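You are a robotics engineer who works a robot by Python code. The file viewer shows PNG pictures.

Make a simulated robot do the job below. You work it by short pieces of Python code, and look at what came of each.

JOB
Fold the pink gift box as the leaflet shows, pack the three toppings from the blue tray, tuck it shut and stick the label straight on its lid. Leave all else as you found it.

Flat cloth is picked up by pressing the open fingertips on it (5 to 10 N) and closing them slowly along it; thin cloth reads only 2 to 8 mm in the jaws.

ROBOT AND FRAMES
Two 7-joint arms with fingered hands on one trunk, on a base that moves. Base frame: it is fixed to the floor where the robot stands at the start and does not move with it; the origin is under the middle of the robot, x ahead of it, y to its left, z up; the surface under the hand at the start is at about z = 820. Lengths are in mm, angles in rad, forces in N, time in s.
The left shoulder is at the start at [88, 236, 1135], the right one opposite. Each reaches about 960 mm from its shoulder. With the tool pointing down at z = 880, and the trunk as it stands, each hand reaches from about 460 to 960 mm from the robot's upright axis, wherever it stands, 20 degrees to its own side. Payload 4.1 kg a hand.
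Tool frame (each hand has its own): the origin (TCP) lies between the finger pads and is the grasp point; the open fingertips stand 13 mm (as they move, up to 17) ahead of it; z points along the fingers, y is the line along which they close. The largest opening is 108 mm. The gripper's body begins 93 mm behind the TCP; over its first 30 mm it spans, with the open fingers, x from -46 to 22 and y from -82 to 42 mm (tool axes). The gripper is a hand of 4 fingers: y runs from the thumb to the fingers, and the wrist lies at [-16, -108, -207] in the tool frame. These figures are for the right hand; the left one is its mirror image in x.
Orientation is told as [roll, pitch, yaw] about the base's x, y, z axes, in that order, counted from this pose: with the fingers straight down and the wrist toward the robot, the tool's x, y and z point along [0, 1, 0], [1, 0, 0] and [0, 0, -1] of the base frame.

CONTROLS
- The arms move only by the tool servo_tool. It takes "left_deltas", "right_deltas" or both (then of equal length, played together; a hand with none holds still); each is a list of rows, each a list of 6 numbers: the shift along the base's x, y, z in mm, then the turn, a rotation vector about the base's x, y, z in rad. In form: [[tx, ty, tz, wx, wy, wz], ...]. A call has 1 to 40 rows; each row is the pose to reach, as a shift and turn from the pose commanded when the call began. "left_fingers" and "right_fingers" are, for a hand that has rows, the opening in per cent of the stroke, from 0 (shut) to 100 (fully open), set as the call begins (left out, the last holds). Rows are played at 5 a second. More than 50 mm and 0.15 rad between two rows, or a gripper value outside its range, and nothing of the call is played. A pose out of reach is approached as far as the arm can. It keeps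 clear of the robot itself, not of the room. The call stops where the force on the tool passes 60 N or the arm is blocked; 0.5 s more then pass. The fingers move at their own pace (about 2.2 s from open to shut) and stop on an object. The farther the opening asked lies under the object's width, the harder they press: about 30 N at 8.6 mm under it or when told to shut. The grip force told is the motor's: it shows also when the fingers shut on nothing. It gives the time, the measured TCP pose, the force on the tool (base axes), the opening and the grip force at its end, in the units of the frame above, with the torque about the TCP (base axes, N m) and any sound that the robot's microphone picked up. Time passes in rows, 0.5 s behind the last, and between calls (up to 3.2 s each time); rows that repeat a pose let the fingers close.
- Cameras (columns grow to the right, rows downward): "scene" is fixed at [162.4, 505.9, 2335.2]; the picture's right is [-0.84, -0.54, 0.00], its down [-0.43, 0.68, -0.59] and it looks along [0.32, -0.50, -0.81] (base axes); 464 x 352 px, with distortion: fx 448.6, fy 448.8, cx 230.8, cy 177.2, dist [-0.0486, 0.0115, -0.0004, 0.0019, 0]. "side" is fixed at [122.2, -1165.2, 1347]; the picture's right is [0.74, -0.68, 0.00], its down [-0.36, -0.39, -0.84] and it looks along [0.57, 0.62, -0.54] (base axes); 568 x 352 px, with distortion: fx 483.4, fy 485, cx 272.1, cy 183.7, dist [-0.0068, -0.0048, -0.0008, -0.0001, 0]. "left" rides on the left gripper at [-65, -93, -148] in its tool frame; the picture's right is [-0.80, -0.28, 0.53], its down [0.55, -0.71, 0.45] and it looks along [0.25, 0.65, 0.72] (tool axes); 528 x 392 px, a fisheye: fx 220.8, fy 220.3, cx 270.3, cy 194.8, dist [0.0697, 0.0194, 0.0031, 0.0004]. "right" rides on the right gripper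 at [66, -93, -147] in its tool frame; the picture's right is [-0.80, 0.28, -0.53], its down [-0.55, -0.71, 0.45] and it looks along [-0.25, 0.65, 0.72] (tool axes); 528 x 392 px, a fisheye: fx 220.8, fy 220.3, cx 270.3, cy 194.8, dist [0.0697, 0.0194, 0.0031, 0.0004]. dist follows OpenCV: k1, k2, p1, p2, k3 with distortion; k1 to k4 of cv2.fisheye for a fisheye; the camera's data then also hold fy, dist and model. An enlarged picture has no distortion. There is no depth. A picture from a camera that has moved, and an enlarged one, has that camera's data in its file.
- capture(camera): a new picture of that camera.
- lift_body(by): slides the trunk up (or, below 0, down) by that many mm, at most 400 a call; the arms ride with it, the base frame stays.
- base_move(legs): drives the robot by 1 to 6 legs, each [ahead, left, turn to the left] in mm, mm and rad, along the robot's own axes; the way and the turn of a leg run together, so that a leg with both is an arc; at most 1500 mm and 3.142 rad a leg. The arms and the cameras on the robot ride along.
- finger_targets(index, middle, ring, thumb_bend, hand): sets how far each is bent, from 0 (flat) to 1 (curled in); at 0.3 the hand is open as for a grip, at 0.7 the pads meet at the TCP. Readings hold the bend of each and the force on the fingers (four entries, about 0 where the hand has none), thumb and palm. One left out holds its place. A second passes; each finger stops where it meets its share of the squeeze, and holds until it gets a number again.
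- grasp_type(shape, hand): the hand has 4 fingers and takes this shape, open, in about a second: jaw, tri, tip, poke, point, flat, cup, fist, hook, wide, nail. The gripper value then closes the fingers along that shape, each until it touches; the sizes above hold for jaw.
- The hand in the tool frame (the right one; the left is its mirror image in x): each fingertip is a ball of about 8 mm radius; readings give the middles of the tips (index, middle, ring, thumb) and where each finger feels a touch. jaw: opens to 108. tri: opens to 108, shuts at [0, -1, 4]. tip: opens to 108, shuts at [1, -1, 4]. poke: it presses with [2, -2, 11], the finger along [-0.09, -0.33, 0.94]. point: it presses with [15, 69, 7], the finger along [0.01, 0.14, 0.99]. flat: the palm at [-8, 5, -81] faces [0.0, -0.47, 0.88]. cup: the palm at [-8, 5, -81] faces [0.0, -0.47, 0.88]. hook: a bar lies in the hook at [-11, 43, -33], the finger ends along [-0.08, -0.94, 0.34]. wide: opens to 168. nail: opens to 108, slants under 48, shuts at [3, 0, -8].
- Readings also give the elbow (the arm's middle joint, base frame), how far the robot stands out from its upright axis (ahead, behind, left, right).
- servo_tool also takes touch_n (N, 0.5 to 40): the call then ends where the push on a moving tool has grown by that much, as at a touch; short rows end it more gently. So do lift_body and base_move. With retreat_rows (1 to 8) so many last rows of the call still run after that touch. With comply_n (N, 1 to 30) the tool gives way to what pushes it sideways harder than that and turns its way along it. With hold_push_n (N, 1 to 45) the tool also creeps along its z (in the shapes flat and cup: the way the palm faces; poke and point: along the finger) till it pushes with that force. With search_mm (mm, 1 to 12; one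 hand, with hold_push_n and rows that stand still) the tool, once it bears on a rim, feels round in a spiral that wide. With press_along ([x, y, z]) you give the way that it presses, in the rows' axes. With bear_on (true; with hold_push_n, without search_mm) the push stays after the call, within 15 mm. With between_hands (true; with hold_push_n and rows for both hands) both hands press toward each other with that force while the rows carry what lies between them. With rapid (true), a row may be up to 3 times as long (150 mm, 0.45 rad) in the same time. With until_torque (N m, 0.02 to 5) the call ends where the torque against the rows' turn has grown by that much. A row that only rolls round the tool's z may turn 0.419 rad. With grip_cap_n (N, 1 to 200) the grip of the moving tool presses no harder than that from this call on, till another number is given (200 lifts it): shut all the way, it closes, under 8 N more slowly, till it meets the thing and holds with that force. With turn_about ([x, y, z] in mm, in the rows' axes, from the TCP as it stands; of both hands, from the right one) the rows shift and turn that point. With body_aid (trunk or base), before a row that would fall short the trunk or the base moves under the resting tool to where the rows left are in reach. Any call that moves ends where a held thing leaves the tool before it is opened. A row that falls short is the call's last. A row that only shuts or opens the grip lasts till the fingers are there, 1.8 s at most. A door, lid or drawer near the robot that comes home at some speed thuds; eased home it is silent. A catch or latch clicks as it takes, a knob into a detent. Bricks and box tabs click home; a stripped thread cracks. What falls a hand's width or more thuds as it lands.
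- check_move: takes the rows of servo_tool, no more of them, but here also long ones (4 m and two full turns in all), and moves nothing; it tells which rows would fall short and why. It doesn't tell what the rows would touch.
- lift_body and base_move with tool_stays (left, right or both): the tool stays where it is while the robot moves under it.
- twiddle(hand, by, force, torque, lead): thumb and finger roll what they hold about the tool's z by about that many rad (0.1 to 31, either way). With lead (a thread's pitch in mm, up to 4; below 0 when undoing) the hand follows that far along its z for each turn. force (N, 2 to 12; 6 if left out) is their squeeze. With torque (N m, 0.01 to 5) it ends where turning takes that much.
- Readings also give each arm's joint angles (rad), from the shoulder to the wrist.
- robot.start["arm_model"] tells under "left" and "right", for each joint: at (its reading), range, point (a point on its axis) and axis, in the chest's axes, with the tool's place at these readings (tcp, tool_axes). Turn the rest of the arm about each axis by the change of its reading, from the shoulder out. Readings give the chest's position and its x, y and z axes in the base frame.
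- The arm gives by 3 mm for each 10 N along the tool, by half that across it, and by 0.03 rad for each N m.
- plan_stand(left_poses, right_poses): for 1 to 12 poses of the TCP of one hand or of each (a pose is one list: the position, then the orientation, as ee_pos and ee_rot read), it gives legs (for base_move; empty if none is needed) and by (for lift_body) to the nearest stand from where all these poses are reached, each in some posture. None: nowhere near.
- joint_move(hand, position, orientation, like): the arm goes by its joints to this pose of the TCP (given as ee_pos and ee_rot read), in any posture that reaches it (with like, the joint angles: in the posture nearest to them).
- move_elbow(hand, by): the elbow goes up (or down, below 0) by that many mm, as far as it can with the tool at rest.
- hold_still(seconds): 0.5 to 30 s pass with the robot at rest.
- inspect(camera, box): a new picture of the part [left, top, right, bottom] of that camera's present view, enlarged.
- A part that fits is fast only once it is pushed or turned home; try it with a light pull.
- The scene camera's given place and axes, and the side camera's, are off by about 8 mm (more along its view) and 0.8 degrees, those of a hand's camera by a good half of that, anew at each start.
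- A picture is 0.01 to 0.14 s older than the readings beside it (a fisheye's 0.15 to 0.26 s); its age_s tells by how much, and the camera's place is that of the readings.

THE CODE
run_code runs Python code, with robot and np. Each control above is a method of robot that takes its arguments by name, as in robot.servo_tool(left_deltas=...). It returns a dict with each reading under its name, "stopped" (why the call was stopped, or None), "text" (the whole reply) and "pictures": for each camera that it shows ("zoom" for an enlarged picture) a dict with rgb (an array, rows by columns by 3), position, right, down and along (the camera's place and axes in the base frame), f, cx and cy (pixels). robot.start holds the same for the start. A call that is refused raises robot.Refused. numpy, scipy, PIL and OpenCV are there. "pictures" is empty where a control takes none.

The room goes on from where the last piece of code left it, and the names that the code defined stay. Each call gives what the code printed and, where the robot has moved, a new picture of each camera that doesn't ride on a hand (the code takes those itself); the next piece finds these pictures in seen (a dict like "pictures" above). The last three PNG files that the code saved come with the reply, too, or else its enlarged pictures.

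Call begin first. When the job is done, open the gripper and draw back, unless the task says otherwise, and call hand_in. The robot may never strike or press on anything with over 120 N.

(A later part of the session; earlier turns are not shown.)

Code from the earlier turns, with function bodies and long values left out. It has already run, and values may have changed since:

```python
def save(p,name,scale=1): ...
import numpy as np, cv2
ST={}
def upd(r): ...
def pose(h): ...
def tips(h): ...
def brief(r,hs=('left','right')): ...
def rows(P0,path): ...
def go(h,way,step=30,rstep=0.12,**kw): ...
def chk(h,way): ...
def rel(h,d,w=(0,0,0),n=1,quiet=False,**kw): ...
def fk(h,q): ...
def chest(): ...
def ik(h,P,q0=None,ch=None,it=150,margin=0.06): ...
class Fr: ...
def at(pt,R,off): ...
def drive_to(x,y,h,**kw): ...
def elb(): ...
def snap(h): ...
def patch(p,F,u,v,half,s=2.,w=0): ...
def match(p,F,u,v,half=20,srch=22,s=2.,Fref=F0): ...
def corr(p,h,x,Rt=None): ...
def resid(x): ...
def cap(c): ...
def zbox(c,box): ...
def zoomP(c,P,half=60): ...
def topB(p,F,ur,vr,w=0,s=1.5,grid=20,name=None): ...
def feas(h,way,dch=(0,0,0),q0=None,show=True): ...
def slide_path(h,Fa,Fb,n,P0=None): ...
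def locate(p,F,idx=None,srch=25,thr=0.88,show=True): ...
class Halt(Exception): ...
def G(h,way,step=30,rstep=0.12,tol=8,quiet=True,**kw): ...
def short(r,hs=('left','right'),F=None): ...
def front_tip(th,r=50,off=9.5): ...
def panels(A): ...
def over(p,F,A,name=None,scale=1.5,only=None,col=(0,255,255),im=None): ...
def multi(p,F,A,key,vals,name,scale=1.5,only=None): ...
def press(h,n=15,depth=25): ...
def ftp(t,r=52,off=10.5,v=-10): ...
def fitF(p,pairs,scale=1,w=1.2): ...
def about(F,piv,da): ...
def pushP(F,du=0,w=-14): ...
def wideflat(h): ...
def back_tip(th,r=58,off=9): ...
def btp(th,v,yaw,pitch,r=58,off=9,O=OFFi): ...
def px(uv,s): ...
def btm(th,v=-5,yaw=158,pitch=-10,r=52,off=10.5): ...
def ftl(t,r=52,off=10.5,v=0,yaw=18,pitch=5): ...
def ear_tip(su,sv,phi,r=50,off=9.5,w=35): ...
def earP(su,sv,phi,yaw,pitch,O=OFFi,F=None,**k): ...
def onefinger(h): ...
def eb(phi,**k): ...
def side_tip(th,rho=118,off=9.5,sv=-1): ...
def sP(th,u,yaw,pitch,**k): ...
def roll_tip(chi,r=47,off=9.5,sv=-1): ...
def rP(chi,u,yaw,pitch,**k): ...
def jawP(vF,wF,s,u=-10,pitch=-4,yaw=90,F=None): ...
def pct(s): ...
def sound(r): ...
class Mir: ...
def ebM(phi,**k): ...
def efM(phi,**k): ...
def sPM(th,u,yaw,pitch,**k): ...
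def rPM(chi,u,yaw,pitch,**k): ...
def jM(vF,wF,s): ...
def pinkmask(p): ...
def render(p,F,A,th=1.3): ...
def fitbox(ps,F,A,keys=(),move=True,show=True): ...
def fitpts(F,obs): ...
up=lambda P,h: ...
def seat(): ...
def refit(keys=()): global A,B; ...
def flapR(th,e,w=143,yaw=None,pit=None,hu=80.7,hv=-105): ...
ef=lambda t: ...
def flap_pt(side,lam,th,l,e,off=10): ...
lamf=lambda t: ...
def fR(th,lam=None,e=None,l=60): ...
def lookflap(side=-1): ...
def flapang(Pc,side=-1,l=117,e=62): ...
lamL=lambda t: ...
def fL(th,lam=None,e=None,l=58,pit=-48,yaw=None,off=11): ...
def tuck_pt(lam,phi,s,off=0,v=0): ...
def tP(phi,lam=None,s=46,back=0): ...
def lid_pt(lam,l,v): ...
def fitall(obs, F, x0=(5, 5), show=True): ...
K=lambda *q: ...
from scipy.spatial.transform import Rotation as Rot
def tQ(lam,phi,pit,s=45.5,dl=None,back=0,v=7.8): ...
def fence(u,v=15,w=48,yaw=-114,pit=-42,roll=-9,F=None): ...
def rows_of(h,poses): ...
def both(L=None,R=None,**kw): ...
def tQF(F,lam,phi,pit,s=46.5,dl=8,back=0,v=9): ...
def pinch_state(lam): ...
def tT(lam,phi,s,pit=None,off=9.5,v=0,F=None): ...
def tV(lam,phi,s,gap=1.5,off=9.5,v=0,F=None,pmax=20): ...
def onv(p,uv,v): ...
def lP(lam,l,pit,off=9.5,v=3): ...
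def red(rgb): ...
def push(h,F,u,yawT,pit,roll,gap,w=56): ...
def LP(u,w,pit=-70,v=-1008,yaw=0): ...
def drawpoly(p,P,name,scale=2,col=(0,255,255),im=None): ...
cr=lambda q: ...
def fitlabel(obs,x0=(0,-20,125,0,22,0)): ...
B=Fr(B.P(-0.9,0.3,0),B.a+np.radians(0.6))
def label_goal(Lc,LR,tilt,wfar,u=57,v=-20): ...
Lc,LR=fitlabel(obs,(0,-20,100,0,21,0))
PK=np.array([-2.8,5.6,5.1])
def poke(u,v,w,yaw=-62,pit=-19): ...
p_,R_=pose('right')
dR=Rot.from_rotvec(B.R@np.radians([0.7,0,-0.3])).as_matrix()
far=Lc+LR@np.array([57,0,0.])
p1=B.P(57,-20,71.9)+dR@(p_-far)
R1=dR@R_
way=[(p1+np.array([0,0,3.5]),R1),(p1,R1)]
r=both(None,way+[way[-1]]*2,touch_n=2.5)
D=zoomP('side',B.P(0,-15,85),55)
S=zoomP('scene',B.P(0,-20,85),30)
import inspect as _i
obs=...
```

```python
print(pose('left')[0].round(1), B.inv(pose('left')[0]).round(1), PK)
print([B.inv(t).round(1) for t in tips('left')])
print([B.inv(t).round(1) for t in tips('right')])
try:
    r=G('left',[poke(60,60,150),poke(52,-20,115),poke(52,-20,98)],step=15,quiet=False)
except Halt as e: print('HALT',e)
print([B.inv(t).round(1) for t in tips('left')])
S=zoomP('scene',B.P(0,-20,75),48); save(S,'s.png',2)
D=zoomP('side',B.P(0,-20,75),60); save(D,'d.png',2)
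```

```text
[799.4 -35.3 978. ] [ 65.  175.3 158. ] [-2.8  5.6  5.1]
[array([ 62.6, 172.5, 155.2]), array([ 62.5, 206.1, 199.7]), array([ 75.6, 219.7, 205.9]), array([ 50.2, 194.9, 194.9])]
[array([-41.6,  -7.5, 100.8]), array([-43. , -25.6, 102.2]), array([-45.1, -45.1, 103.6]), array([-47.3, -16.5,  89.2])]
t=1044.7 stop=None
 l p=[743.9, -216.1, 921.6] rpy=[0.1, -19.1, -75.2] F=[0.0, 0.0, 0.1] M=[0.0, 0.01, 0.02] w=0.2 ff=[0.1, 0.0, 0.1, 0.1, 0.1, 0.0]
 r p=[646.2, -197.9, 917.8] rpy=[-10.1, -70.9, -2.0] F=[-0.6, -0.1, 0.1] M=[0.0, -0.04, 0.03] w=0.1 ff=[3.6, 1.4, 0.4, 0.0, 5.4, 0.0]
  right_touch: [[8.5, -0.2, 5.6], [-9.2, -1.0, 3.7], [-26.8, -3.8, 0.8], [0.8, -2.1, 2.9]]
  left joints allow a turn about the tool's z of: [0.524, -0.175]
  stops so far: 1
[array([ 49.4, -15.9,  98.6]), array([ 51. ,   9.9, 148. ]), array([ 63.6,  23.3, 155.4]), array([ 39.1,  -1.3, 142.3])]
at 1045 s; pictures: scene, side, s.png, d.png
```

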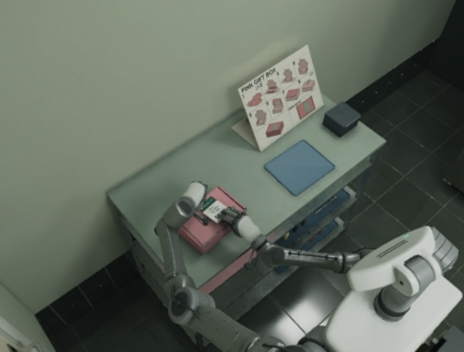

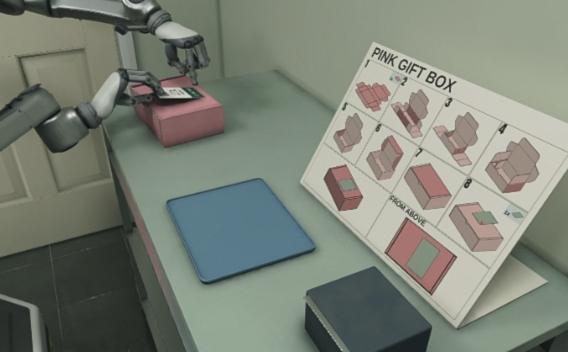

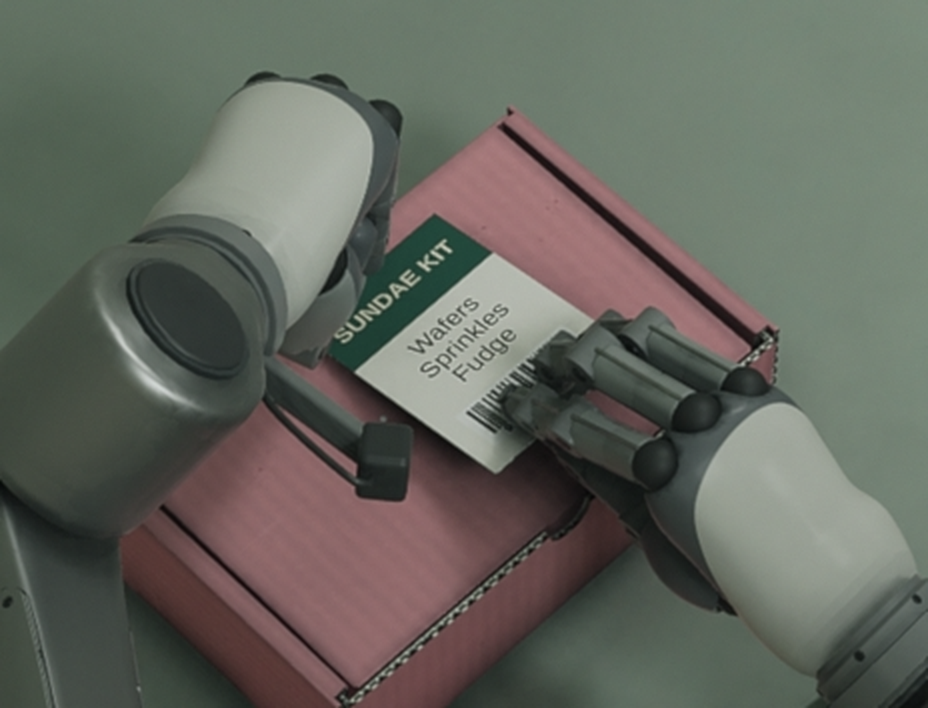

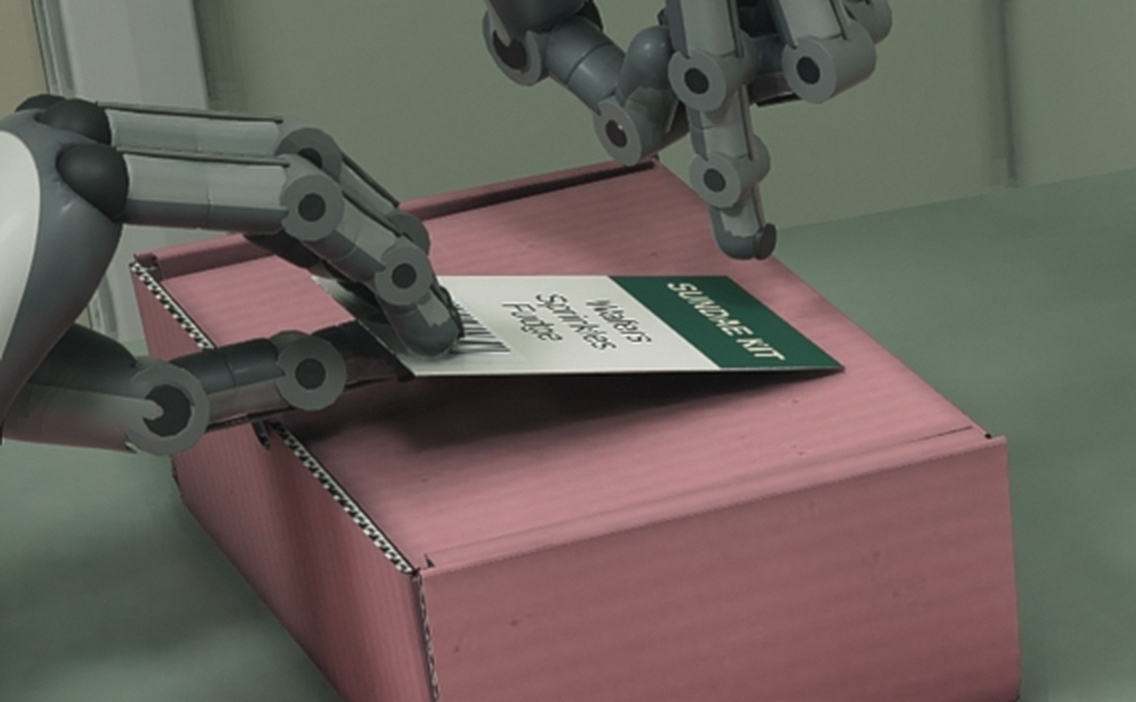

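```python
t=B.inv(tips('left')[0]); d=B.R@np.array([50-t[0],-20-t[1],-8.])
r=rel('left',tuple(d),n=4,quiet=True); print(B.inv(tips('left')[0]).round(1))
r=rel('left',(0,0,-11),n=14,touch_n=0.7,quiet=True); brief(r); print(B.inv(tips('left')[0]).round(1))
r=robot.hold_still(seconds=0.6); upd(r); brief(r)
D=zoomP('side',B.P(0,-20,75),60); save(D,'d.png',2)
```

```text
[ 49.4 -20.   91.8]
t=1049.3 stop=stopped in row 14 (left hand): the force on the tool changed by as much as was asked; the commanded pose now lies on the row's line, as far along as the tool got
 l p=[744.7, -220.0, 905.3] rpy=[0.2, -19.0, -75.1] F=[-0.4, 0.9, 1.7] M=[-0.03, -0.02, -0.02] w=0.2 ff=[2.0, 0.1, 0.0, 0.0, 0.0, 0.0]
 r p=[646.2, -197.9, 917.8] rpy=[-10.0, -70.9, -2.1] F=[-0.1, -0.7, -0.2] M=[-0.01, -0.06, -0.04] w=0.1 ff=[4.0, 1.6, 0.1, 0.0, 5.6, 0.0]
  left_touch: [[-4.7, 3.0, 12.1], None, None, None]
  right_touch: [[9.6, 0.0, 4.8], [-9.1, -1.3, 3.5], None, [0.7, -1.6, 2.1]]
  left joints allow a turn about the tool's z of: [0.349, -0.175]
  stops so far: 1
  stopped in row 14 (left hand): the force on the tool changed by as much as was asked; the commanded pose now lies on the row's line, as far along as the tool got
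[ 51.9 -20.5  81.9]
t=1049.9 stop=None
 l p=[744.6, -220.2, 905.1] rpy=[0.3, -19.1, -75.2] F=[0.7, 0.6, 2.4] M=[0.01, -0.01, -0.02] w=0.2 ff=[1.4, 0.0, 0.1, 0.0, 0.0, 0.0]
 r p=[646.1, -197.9, 917.9] rpy=[-10.0, -70.9, -2.1] F=[-0.6, -0.3, 0.7] M=[0.01, -0.02, -0.03] w=0.1 ff=[4.0, 1.6, 0.0, 0.1, 5.6, 0.0]
  left_mean force: [0.34, 0.43, 1.61]
  left_touch: [[-3.6, 0.9, 10.8], None, None, None]
  right_mean force: [-0.08, -0.39, 0.28]
  right_touch: [[9.7, 0.7, 4.6], [-9.2, -1.9, 4.6], None, [1.1, -1.5, 3.1]]
  stops so far: 1
at 1050 s; pictures: scene, side, d.png
```

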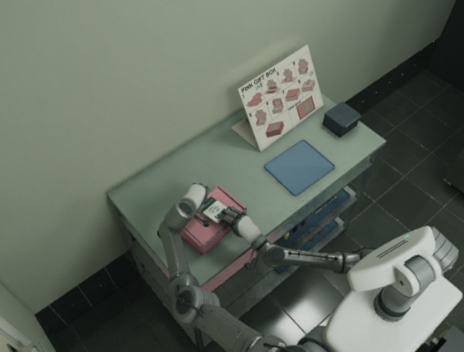

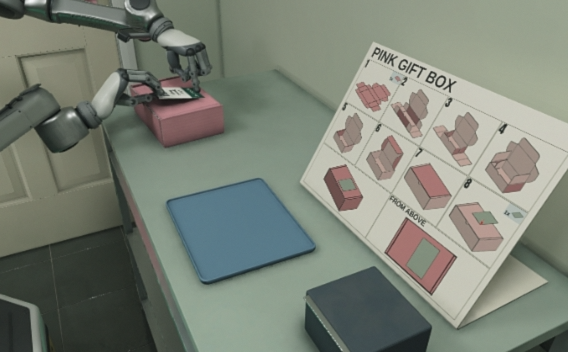

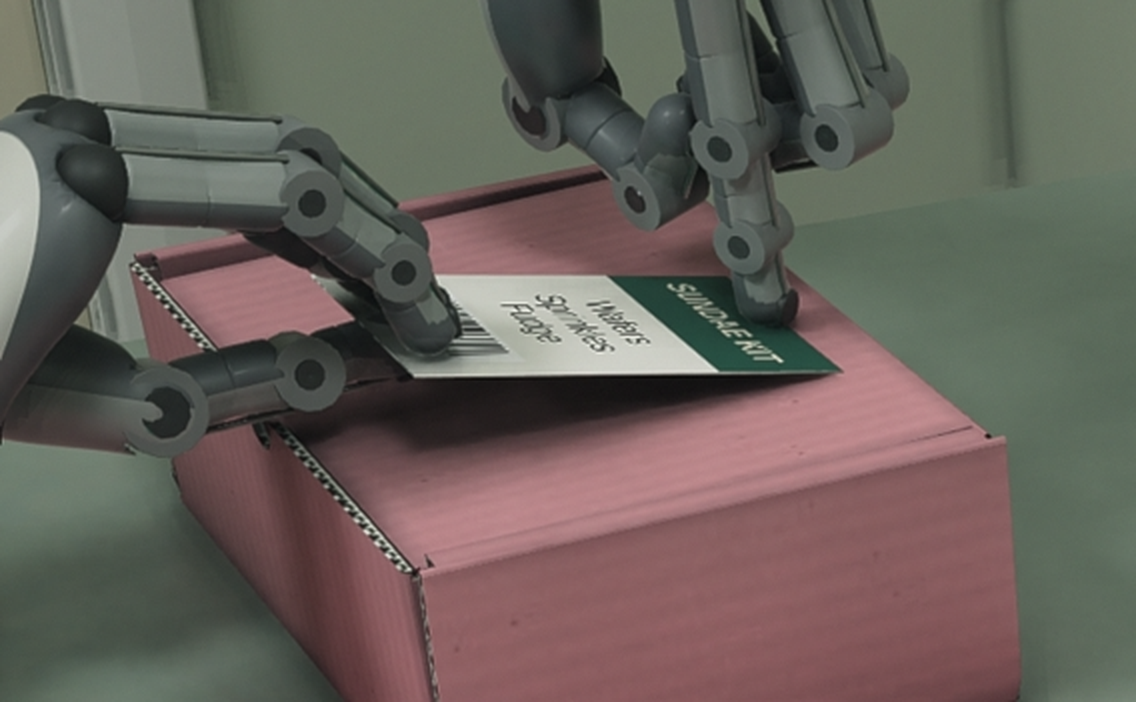

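```python
print({k:v for k,v in ST.items() if 'bend' in k})
r=robot.finger_targets(index=.52,middle=.52,ring=.52,hand='right'); upd(r); brief(r)
print([B.inv(t).round(1) for t in tips('right')])
D=zoomP('side',B.P(0,-20,75),60); save(D,'d.png',2)
S=zoomP('scene',B.P(0,-20,75),48); save(S,'s.png',2)
```

```text
{'left_bend': [0.71, 0.93, 0.95, 1.0], 'right_bend': [0.7, 0.71, 0.71, 0.7]}
t=1051.9 stop=None
 l p=[744.7, -220.1, 905.2] rpy=[0.3, -19.1, -75.2] F=[0.5, 0.4, 1.5] M=[0.01, -0.01, -0.03] w=0.2 ff=[1.5, 0.1, 0.0, 0.0, 0.0, 0.0]
 r p=[646.6, -197.3, 917.8] rpy=[-10.1, -70.9, -1.9] F=[0.7, 0.1, 0.1] M=[-0.01, 0.0, -0.04] w=13.7 ff=[0.0, 0.1, 0.1, 0.0, 0.1, 0.1]
  left_mean force: [0.27, 0.51, 1.64]
  left_touch: [[-3.7, 1.7, 11.1], None, None, None]
  right_mean force: [-0.14, 0.09, -0.04]
  stops so far: 1
[array([-35.3,  -7.9, 114.3]), array([-38.1, -26.3, 114.5]), array([-40.6, -43.4, 114.9]), array([-47.1, -16.4,  89.1])]
at 1052 s; pictures: scene, side, d.png, s.png
```

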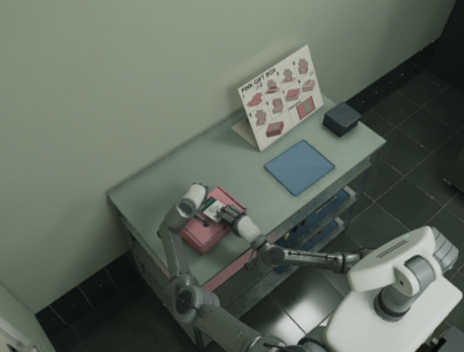

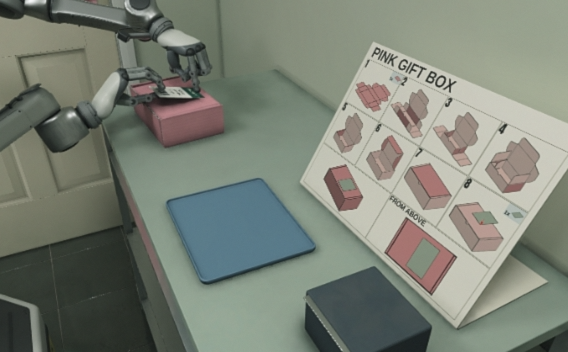

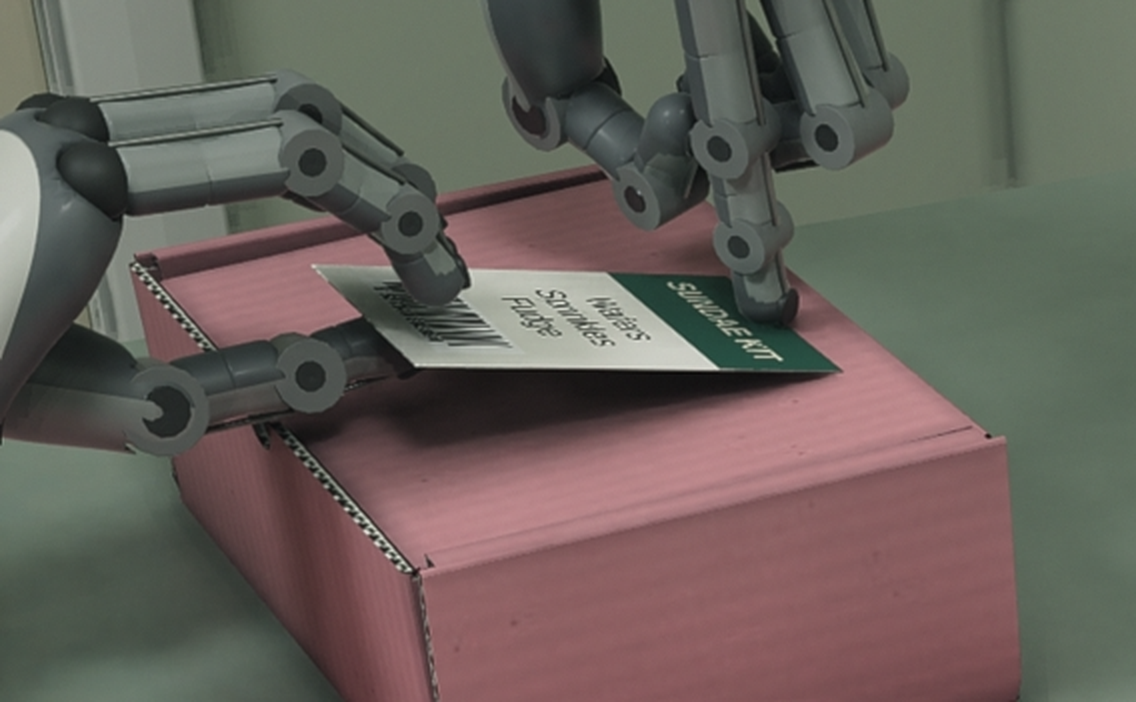

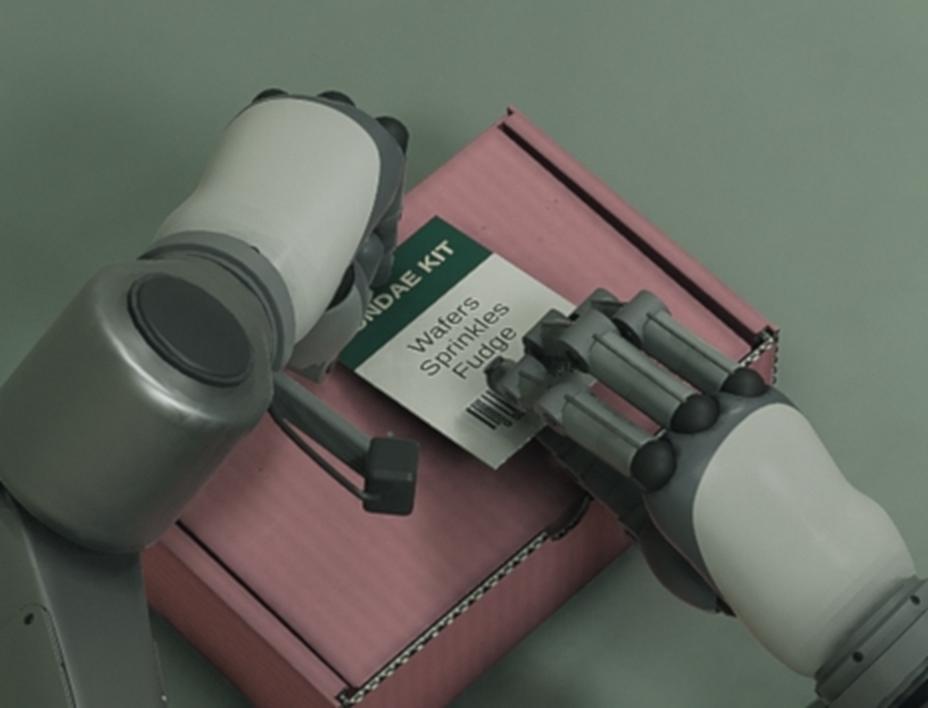

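```python
r=rel('right',tuple(B.R@np.array([-24,0,-2.])),n=20,quiet=True,touch_n=3); brief(r)
print([B.inv(t).round(1) for t in tips('right')])
D=zoomP('side',B.P(0,-20,75),60); save(D,'d.png',2)
S=zoomP('scene',B.P(0,-20,75),48); save(S,'s.png',2)
```

```text
t=1056.3 stop=None
 l p=[744.5, -220.5, 905.0] rpy=[0.3, -19.1, -75.2] F=[0.2, -0.3, 0.2] M=[0.03, 0.0, -0.01] w=0.2 ff=[0.1, 0.0, 0.0, 0.1, 0.0, 0.0]
 r p=[620.8, -193.4, 915.1] rpy=[-10.1, -70.9, -1.9] F=[-0.7, 0.0, -0.4] M=[-0.01, 0.03, -0.02] w=25.6 ff=[0.0, 0.0, 0.1, 0.0, 0.0, 0.1]
  right joints allow a turn about the tool's z of: [1.047, -1.571]
  stops so far: 1
[array([-57.8,  -8.1, 123.9]), array([-59.5, -26.5, 124.4]), array([-62.3, -44.1, 127.5]), array([-73.2, -18.4,  86.4])]
at 1056 s; pictures: scene, side, d.png, s.png
```

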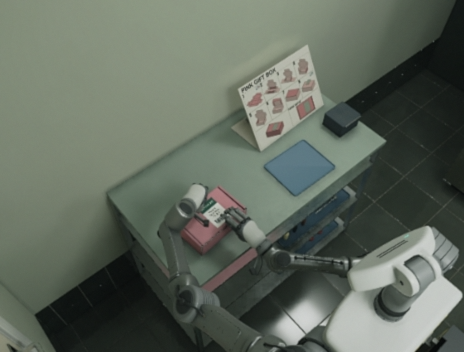

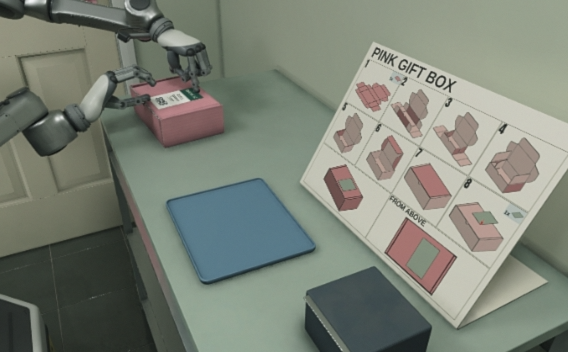

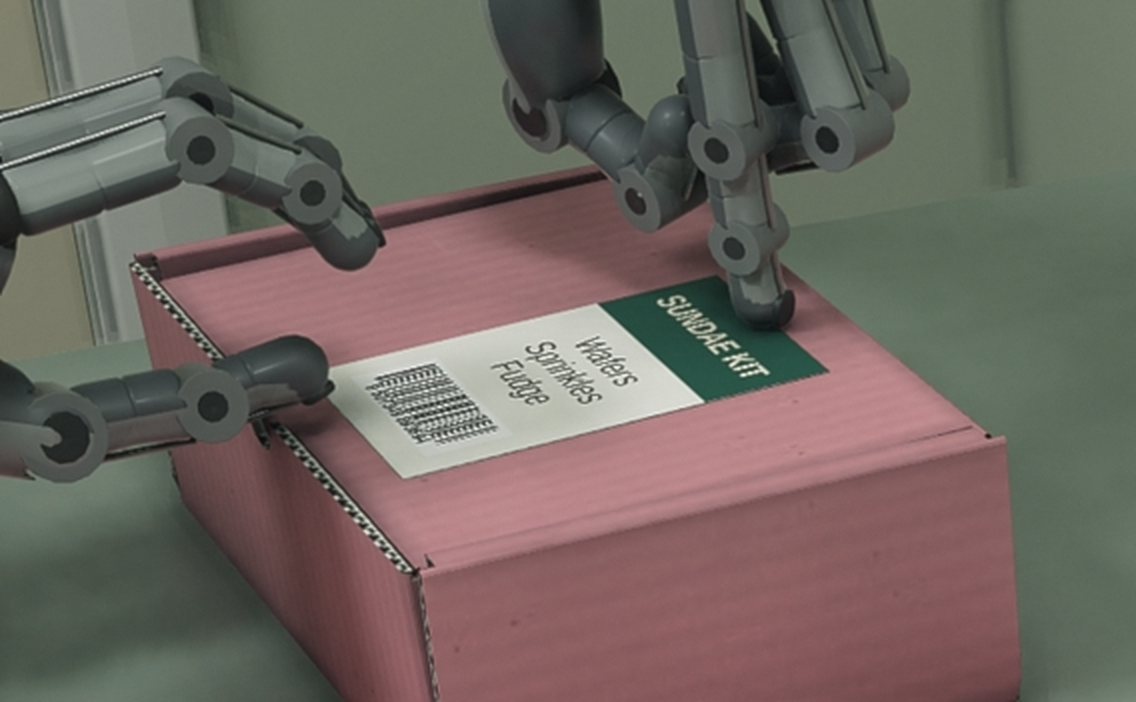

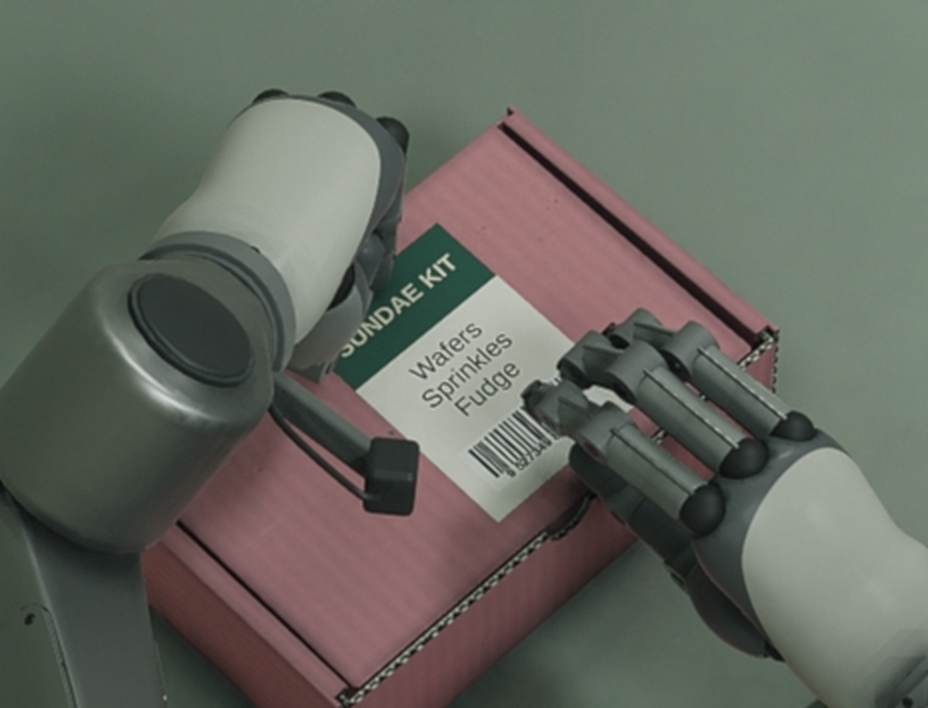

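```python
r=rel('right',tuple(B.R@np.array([-35,0,25.])),n=4,quiet=True)
r=rel('right',tuple(B.R@np.array([-15,-60,70.])),n=5,quiet=True); brief(r,('right',))
try:
    r=G('left',[poke(52,-20,110),poke(70,70,150)],step=20)
except Halt as e: print('HALT',e)
S=zoomP('scene',B.P(0,0,65),48); save(S,'s.png',2)
topB(S,B,(-100,100),(-140,140),w=70.5,s=3.5,grid=20,name='t.png')
D=zoomP('side',B.P(0,-20,75),60); save(D,'d.png',2)
```

```text
t=1059.0 stop=None
 r p=[560.6, -241.8, 1010.0] rpy=[-10.0, -70.8, -2.1] F=[0.2, 0.6, 0.5] M=[0.02, -0.02, 0.0] w=25.6 ff=[0.1, 0.1, 0.0, 0.0, 0.0, 0.0]
  right joints allow a turn about the tool's z of: [1.222, -2.269]
  stops so far: 1
at 1061 s; pictures: scene, side, s.png, t.png, d.png
```

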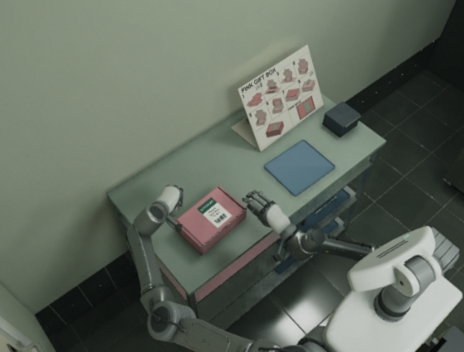

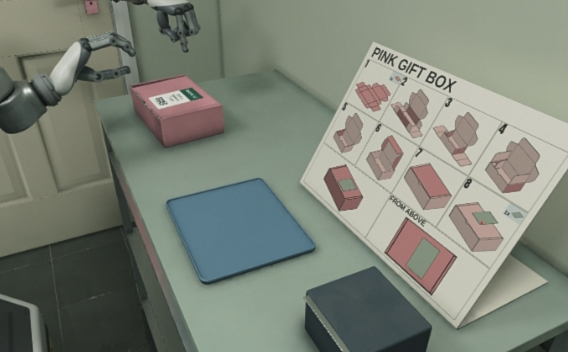

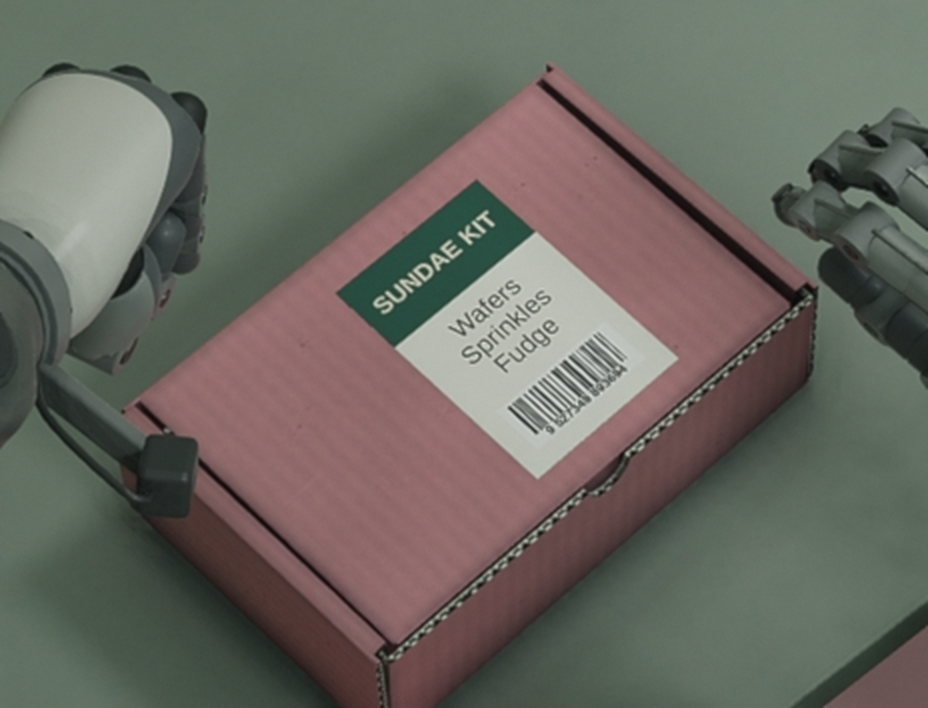

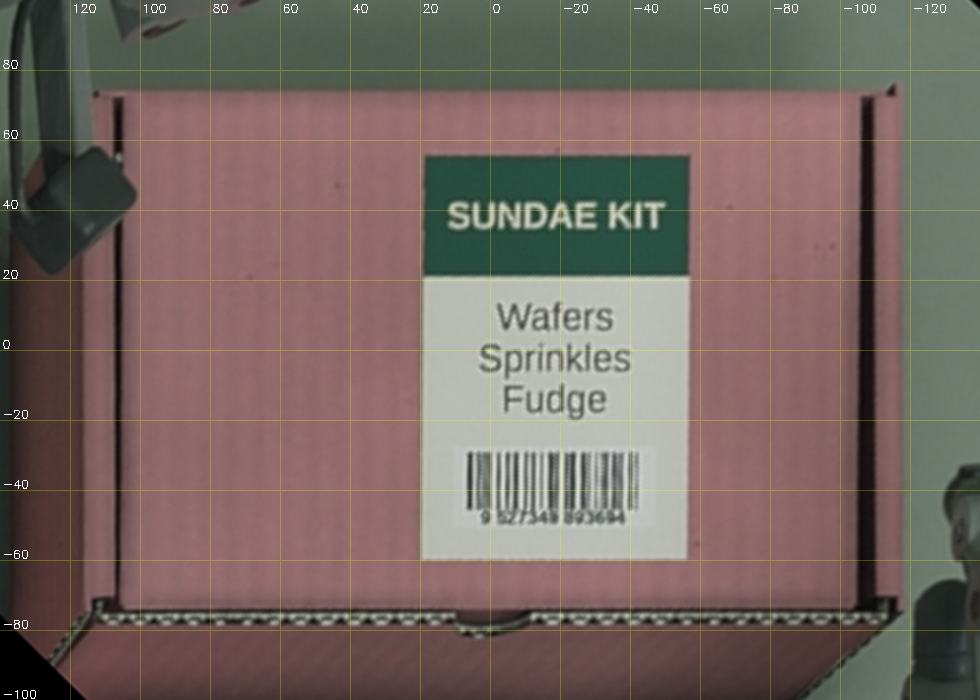

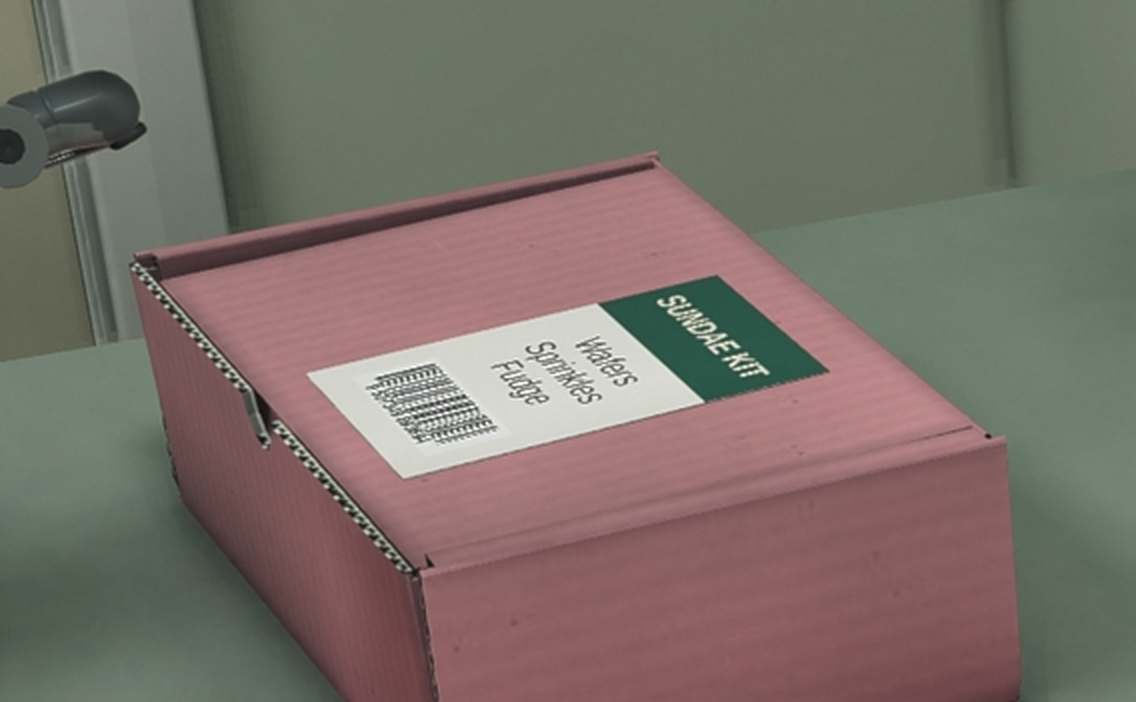

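```python
LC=np.array([-2.,-18.5])
pts=[(0,0),(22,0),(45,0),(45,27),(45,-27),(22,-27),(0,-27),(-22,-27),(-45,-27),(-45,0),(-22,0),(-45,27),(-22,27),(0,27),(22,27)]
print(chk('left',[poke(52,-20,110)]+[poke(LC[0]+a,LC[1]+b,80) for a,b in [(45,-27),(-45,-27),(-45,27)]]))
def dab(a,b,N=7,n=6):
    G('left',[poke(LC[0]+a,LC[1]+b,92)],step=15)
    r=rel('left',(0,0,-16),n=8,touch_n=1.5,quiet=True)
    t0=B.inv(tips('left')[0])
    r=rel('left',(0,0,0),n=n,hold_push_n=N,press_along=[0,0,-1],quiet=True)
    t1=B.inv(tips('left')[0])
    print((a,b),'touch',t0.round(1),'pressed',t1.round(1),'F',r.get('left_force'),r['stopped'],sound(r))
    p,R=pose('left'); rel('left',(0,0,92-t1[2]),n=2,quiet=True)
    return r
try:
    G('left',[poke(30,0,110)],step=20)
    r=dab(0,0)
    print(r['text'][:1500])
except Halt as e: print('HALT',e)
D=zoomP('side',B.P(0,-20,75),60); save(D,'d.png',2)
```

```text
left check: every row is in reach
left fingertips at the last pose, as now bent (base frame): [[651.0, -168.0, 899.0], [658.0, -145.0, 949.0], [672.0, -134.0, 956.0], [643.0, -152.0, 943.0]]
{'stopped': None, 'text': 'every row is in reach\nleft fingertips at the last pose, as now bent (base frame): [[651.0, -168.0, 899.0], [658.0, -145.0, 949.0], [672.0, -134.0, 956.0], [643.0, -152.0, 943.0]]', 'every row is in reach': '', 'left fingertips at the last pose, as now bent (base frame)': [[651.0, -168.0, 899.0], [658.0, -145.0, 949.0], [672.0, -134.0, 956.0], [643.0, -152.0, 943.0]], 'pictures': {}}
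(0, 0) touch [ -5.1 -14.4  80.7] pressed [ -2.9 -15.5  80.2] F None None None
clock: 1067.7
left_ee_pos: [691.4, -202.3, 903.4]
left_ee_rot: [-0.005, -0.336, -1.306]
left_contact_force: [0.3, 0.6, 7.7]
left_mean force: [-0.88, 0.6, 6.09]
left_moment: [-0.03, 0.03, 0.01]
left_grip_width: 0.2
left_grasp_force: 0.1
left_shape: poke
left_bend: [0.71, 0.93, 0.95, 1.0]
left_finger forces: [7.2, 0.1, 0.0, 0.1, 0.0, 0.1]
left_fingertips: [[-2.2, 1.8, 4.0], [10.2, -4.6, -50.7], [27.6, -7.8, -59.6], [-5.6, -2.4, -43.9]]
left_touch: [[-5.0, 5.2, 12.3], -, -, -]
left_joint angles: [0.876, 0.414, -0.883, 0.993, -1.545, 0.569, 2.335]
left_elbow: [477.2, 241.4, 1097.2]
right_ee_pos: [559.3, -240.5, 1010.8]
right_ee_rot: [-0.173, -1.238, -0.037]
right_contact_force: [-0.6, 0.0, 0.8]
right_mean force: [-0.03, -0.12, -0.1]
right_moment: [0.0, 0.0, 0.0]
right_grip_width: 25.6
right_grasp_force: 0.0
right_shape: fingers
right_bend: [0.52, 0.52, 0.52, 0.71]
right_finger forces: [0.0, 0.1, 0.0, 0.1, 0.1, 0.0]
right_fingertips: [[8.9, 32.8, 5.3], [-9.4, 31.6, 3.4], [-27.1, 32.5, -0.4], [1.2, -8.2, 2.8]]
right_joint angles: [0.094, 0.443, -0.59, 2.135, 1.946, 0.641, -1.791]
right_elbow: [17.9, -359.1, 952.5]
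left joints allow a turn about the tool's z of: [0.873, 0.0]
trunk travel left (down, up): [-808.0, 132.0]
robot x, y, heading: [6.5, 53.0, -0.304]
stands out: [779.0, 289.0, 407.0, 466.0]
chest position: [8.5, 49.1, 1301.4]
chest axes: [[0.9549, -0.297, -0.003], [0.297, 0.9549, 0.0003], [0.0027, -0.0012, 1.0]]
stops so far: 1
at 1069 s; pictures: scene, side, d.png
```

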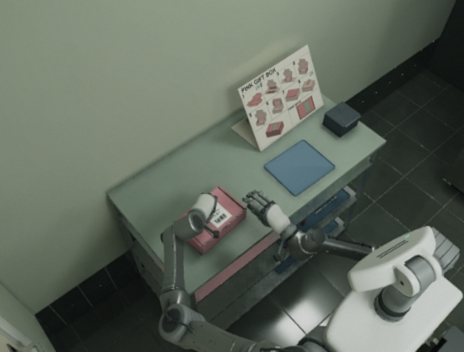

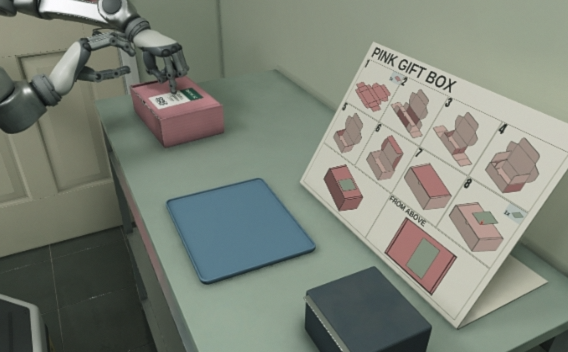

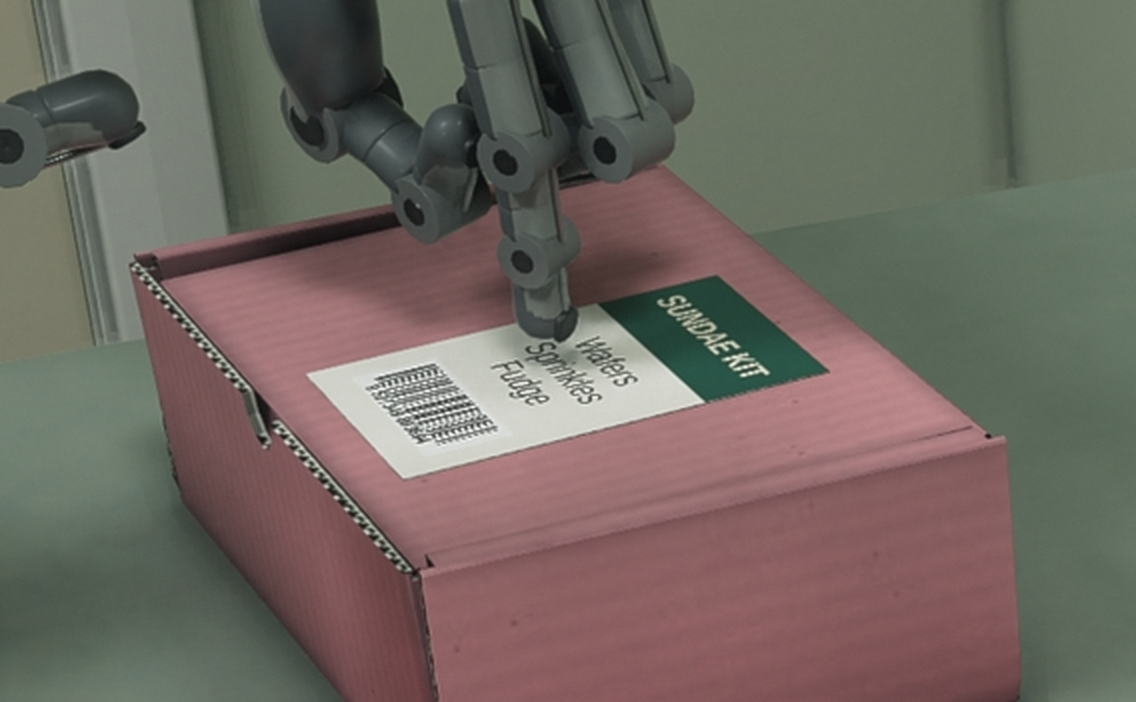

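```python
def dab(a,b,N=9,n=6):
    G('left',[poke(LC[0]+a+2,LC[1]+b-3,92)],step=15)
    r=rel('left',(0,0,-16),n=8,touch_n=1.5,quiet=True)
    r=rel('left',(0,0,0),n=n,hold_push_n=N,press_along=[0,0,-1],quiet=True)
    t1=B.inv(tips('left')[0])
    print((a,b),'pressed',t1.round(1),'F',r.get('left_contact_force'),r['stopped'],sound(r))
    rel('left',(0,0,94-t1[2]),n=2,quiet=True)
    return r
try:
    for a,b in [(22,0),(46,0),(46,27),(22,27),(0,27),(0,-27),(22,-27),(46,-27)]: dab(a,b)
except Halt as e: print('HALT',e)
D=zoomP('side',B.P(0,-20,75),60); save(D,'d.png',2)
```

```text
(22, 0) pressed [ 22.2 -18.2  79.6] F [-2.2, 0.4, 11.0] None None
(46, 0) pressed [ 44.1 -16.7  79.6] F [0.4, 1.6, 8.2] None None
(46, 27) pressed [41.5 13.1 79.7] F [-1.8, 0.1, 8.5] None None
(22, 27) pressed [20.   9.5 79.8] F [-1.2, 1.7, 9.4] None None
(0, 27) pressed [-2.5  8.6 80.4] F [0.6, 1.7, 9.1] None None
(0, -27) pressed [ -0.7 -43.3  78.4] F [-1.0, 1.2, 9.0] None None
(22, -27) pressed [ 20.1 -42.5  79.9] F [-1.8, 0.9, 9.1] None None
(46, -27) pressed [ 44.4 -45.1  79.4] F [-0.4, 1.5, 7.3] None None
at 1113 s; pictures: scene, side, d.png
```

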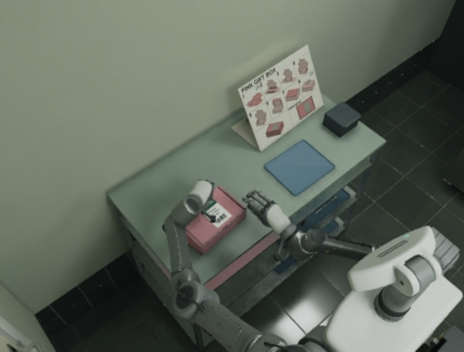

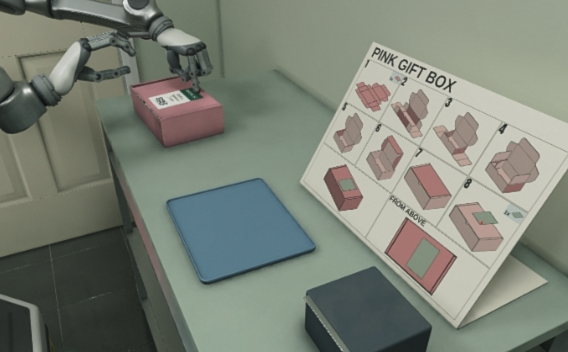

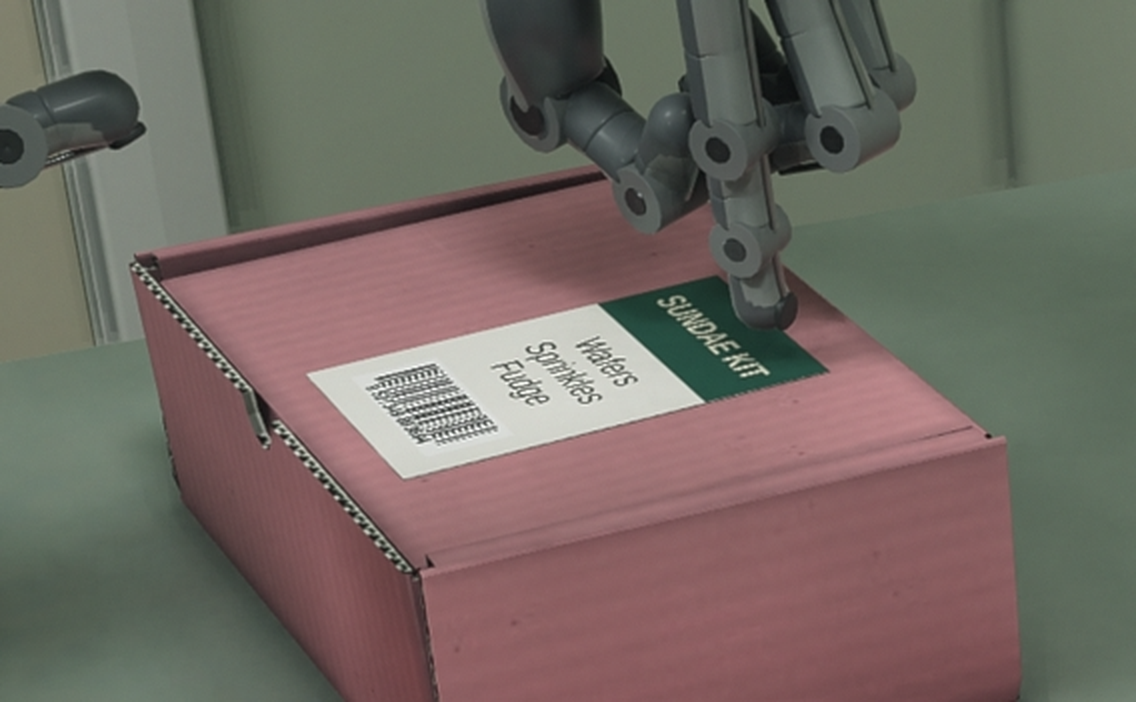

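```python
r=rel('right',tuple(B.R@np.array([-20,-110,40.])),n=6,quiet=True); brief(r,('right',))
try:
    for a,b in [(-22,-27),(-46,-27),(-46,0),(-22,0),(-22,27),(-46,27)]: dab(a,b)
    G('left',[poke(-30,20,125),poke(70,90,160)],step=20)
except Halt as e: print('HALT',e)
S=zoomP('scene',B.P(0,0,65),48); save(S,'s.png',2)
topB(S,B,(-100,100),(-140,140),w=70.5,s=3.5,grid=20,name='t.png')
D=zoomP('side',B.P(0,-20,75),60); save(D,'d.png',2)
```

```text
t=1114.4 stop=None
 r p=[516.8, -345.6, 1049.5] rpy=[-9.7, -70.9, -2.2] F=[-0.5, -0.1, -0.5] M=[0.0, -0.01, -0.03] w=25.6 ff=[0.1, 0.1, 0.1, 0.0, 0.0, 0.0]
  right joints allow a turn about the tool's z of: [1.745, -1.745]
  stops so far: 1
(-22, -27) pressed [-24.6 -44.5  78.1] F [-2.1, 1.6, 9.8] None None
(-46, -27) pressed [-48.3 -42.6  76.5] F [-1.8, 2.8, 9.5] None None
(-46, 0) pressed [-50.3 -14.3  77.4] F [-0.5, 0.4, 8.3] None None
(-22, 0) pressed [-23.7 -16.   79. ] F [-0.3, 1.2, 8.3] None None
(-22, 27) pressed [-23.3  10.8  76.8] F [-2.0, 1.5, 10.2] None None
(-46, 27) pressed [-44.9  10.3  77.7] F [0.9, -0.8, 9.4] None None
at 1151 s; pictures: scene, side, s.png, t.png, d.png
```

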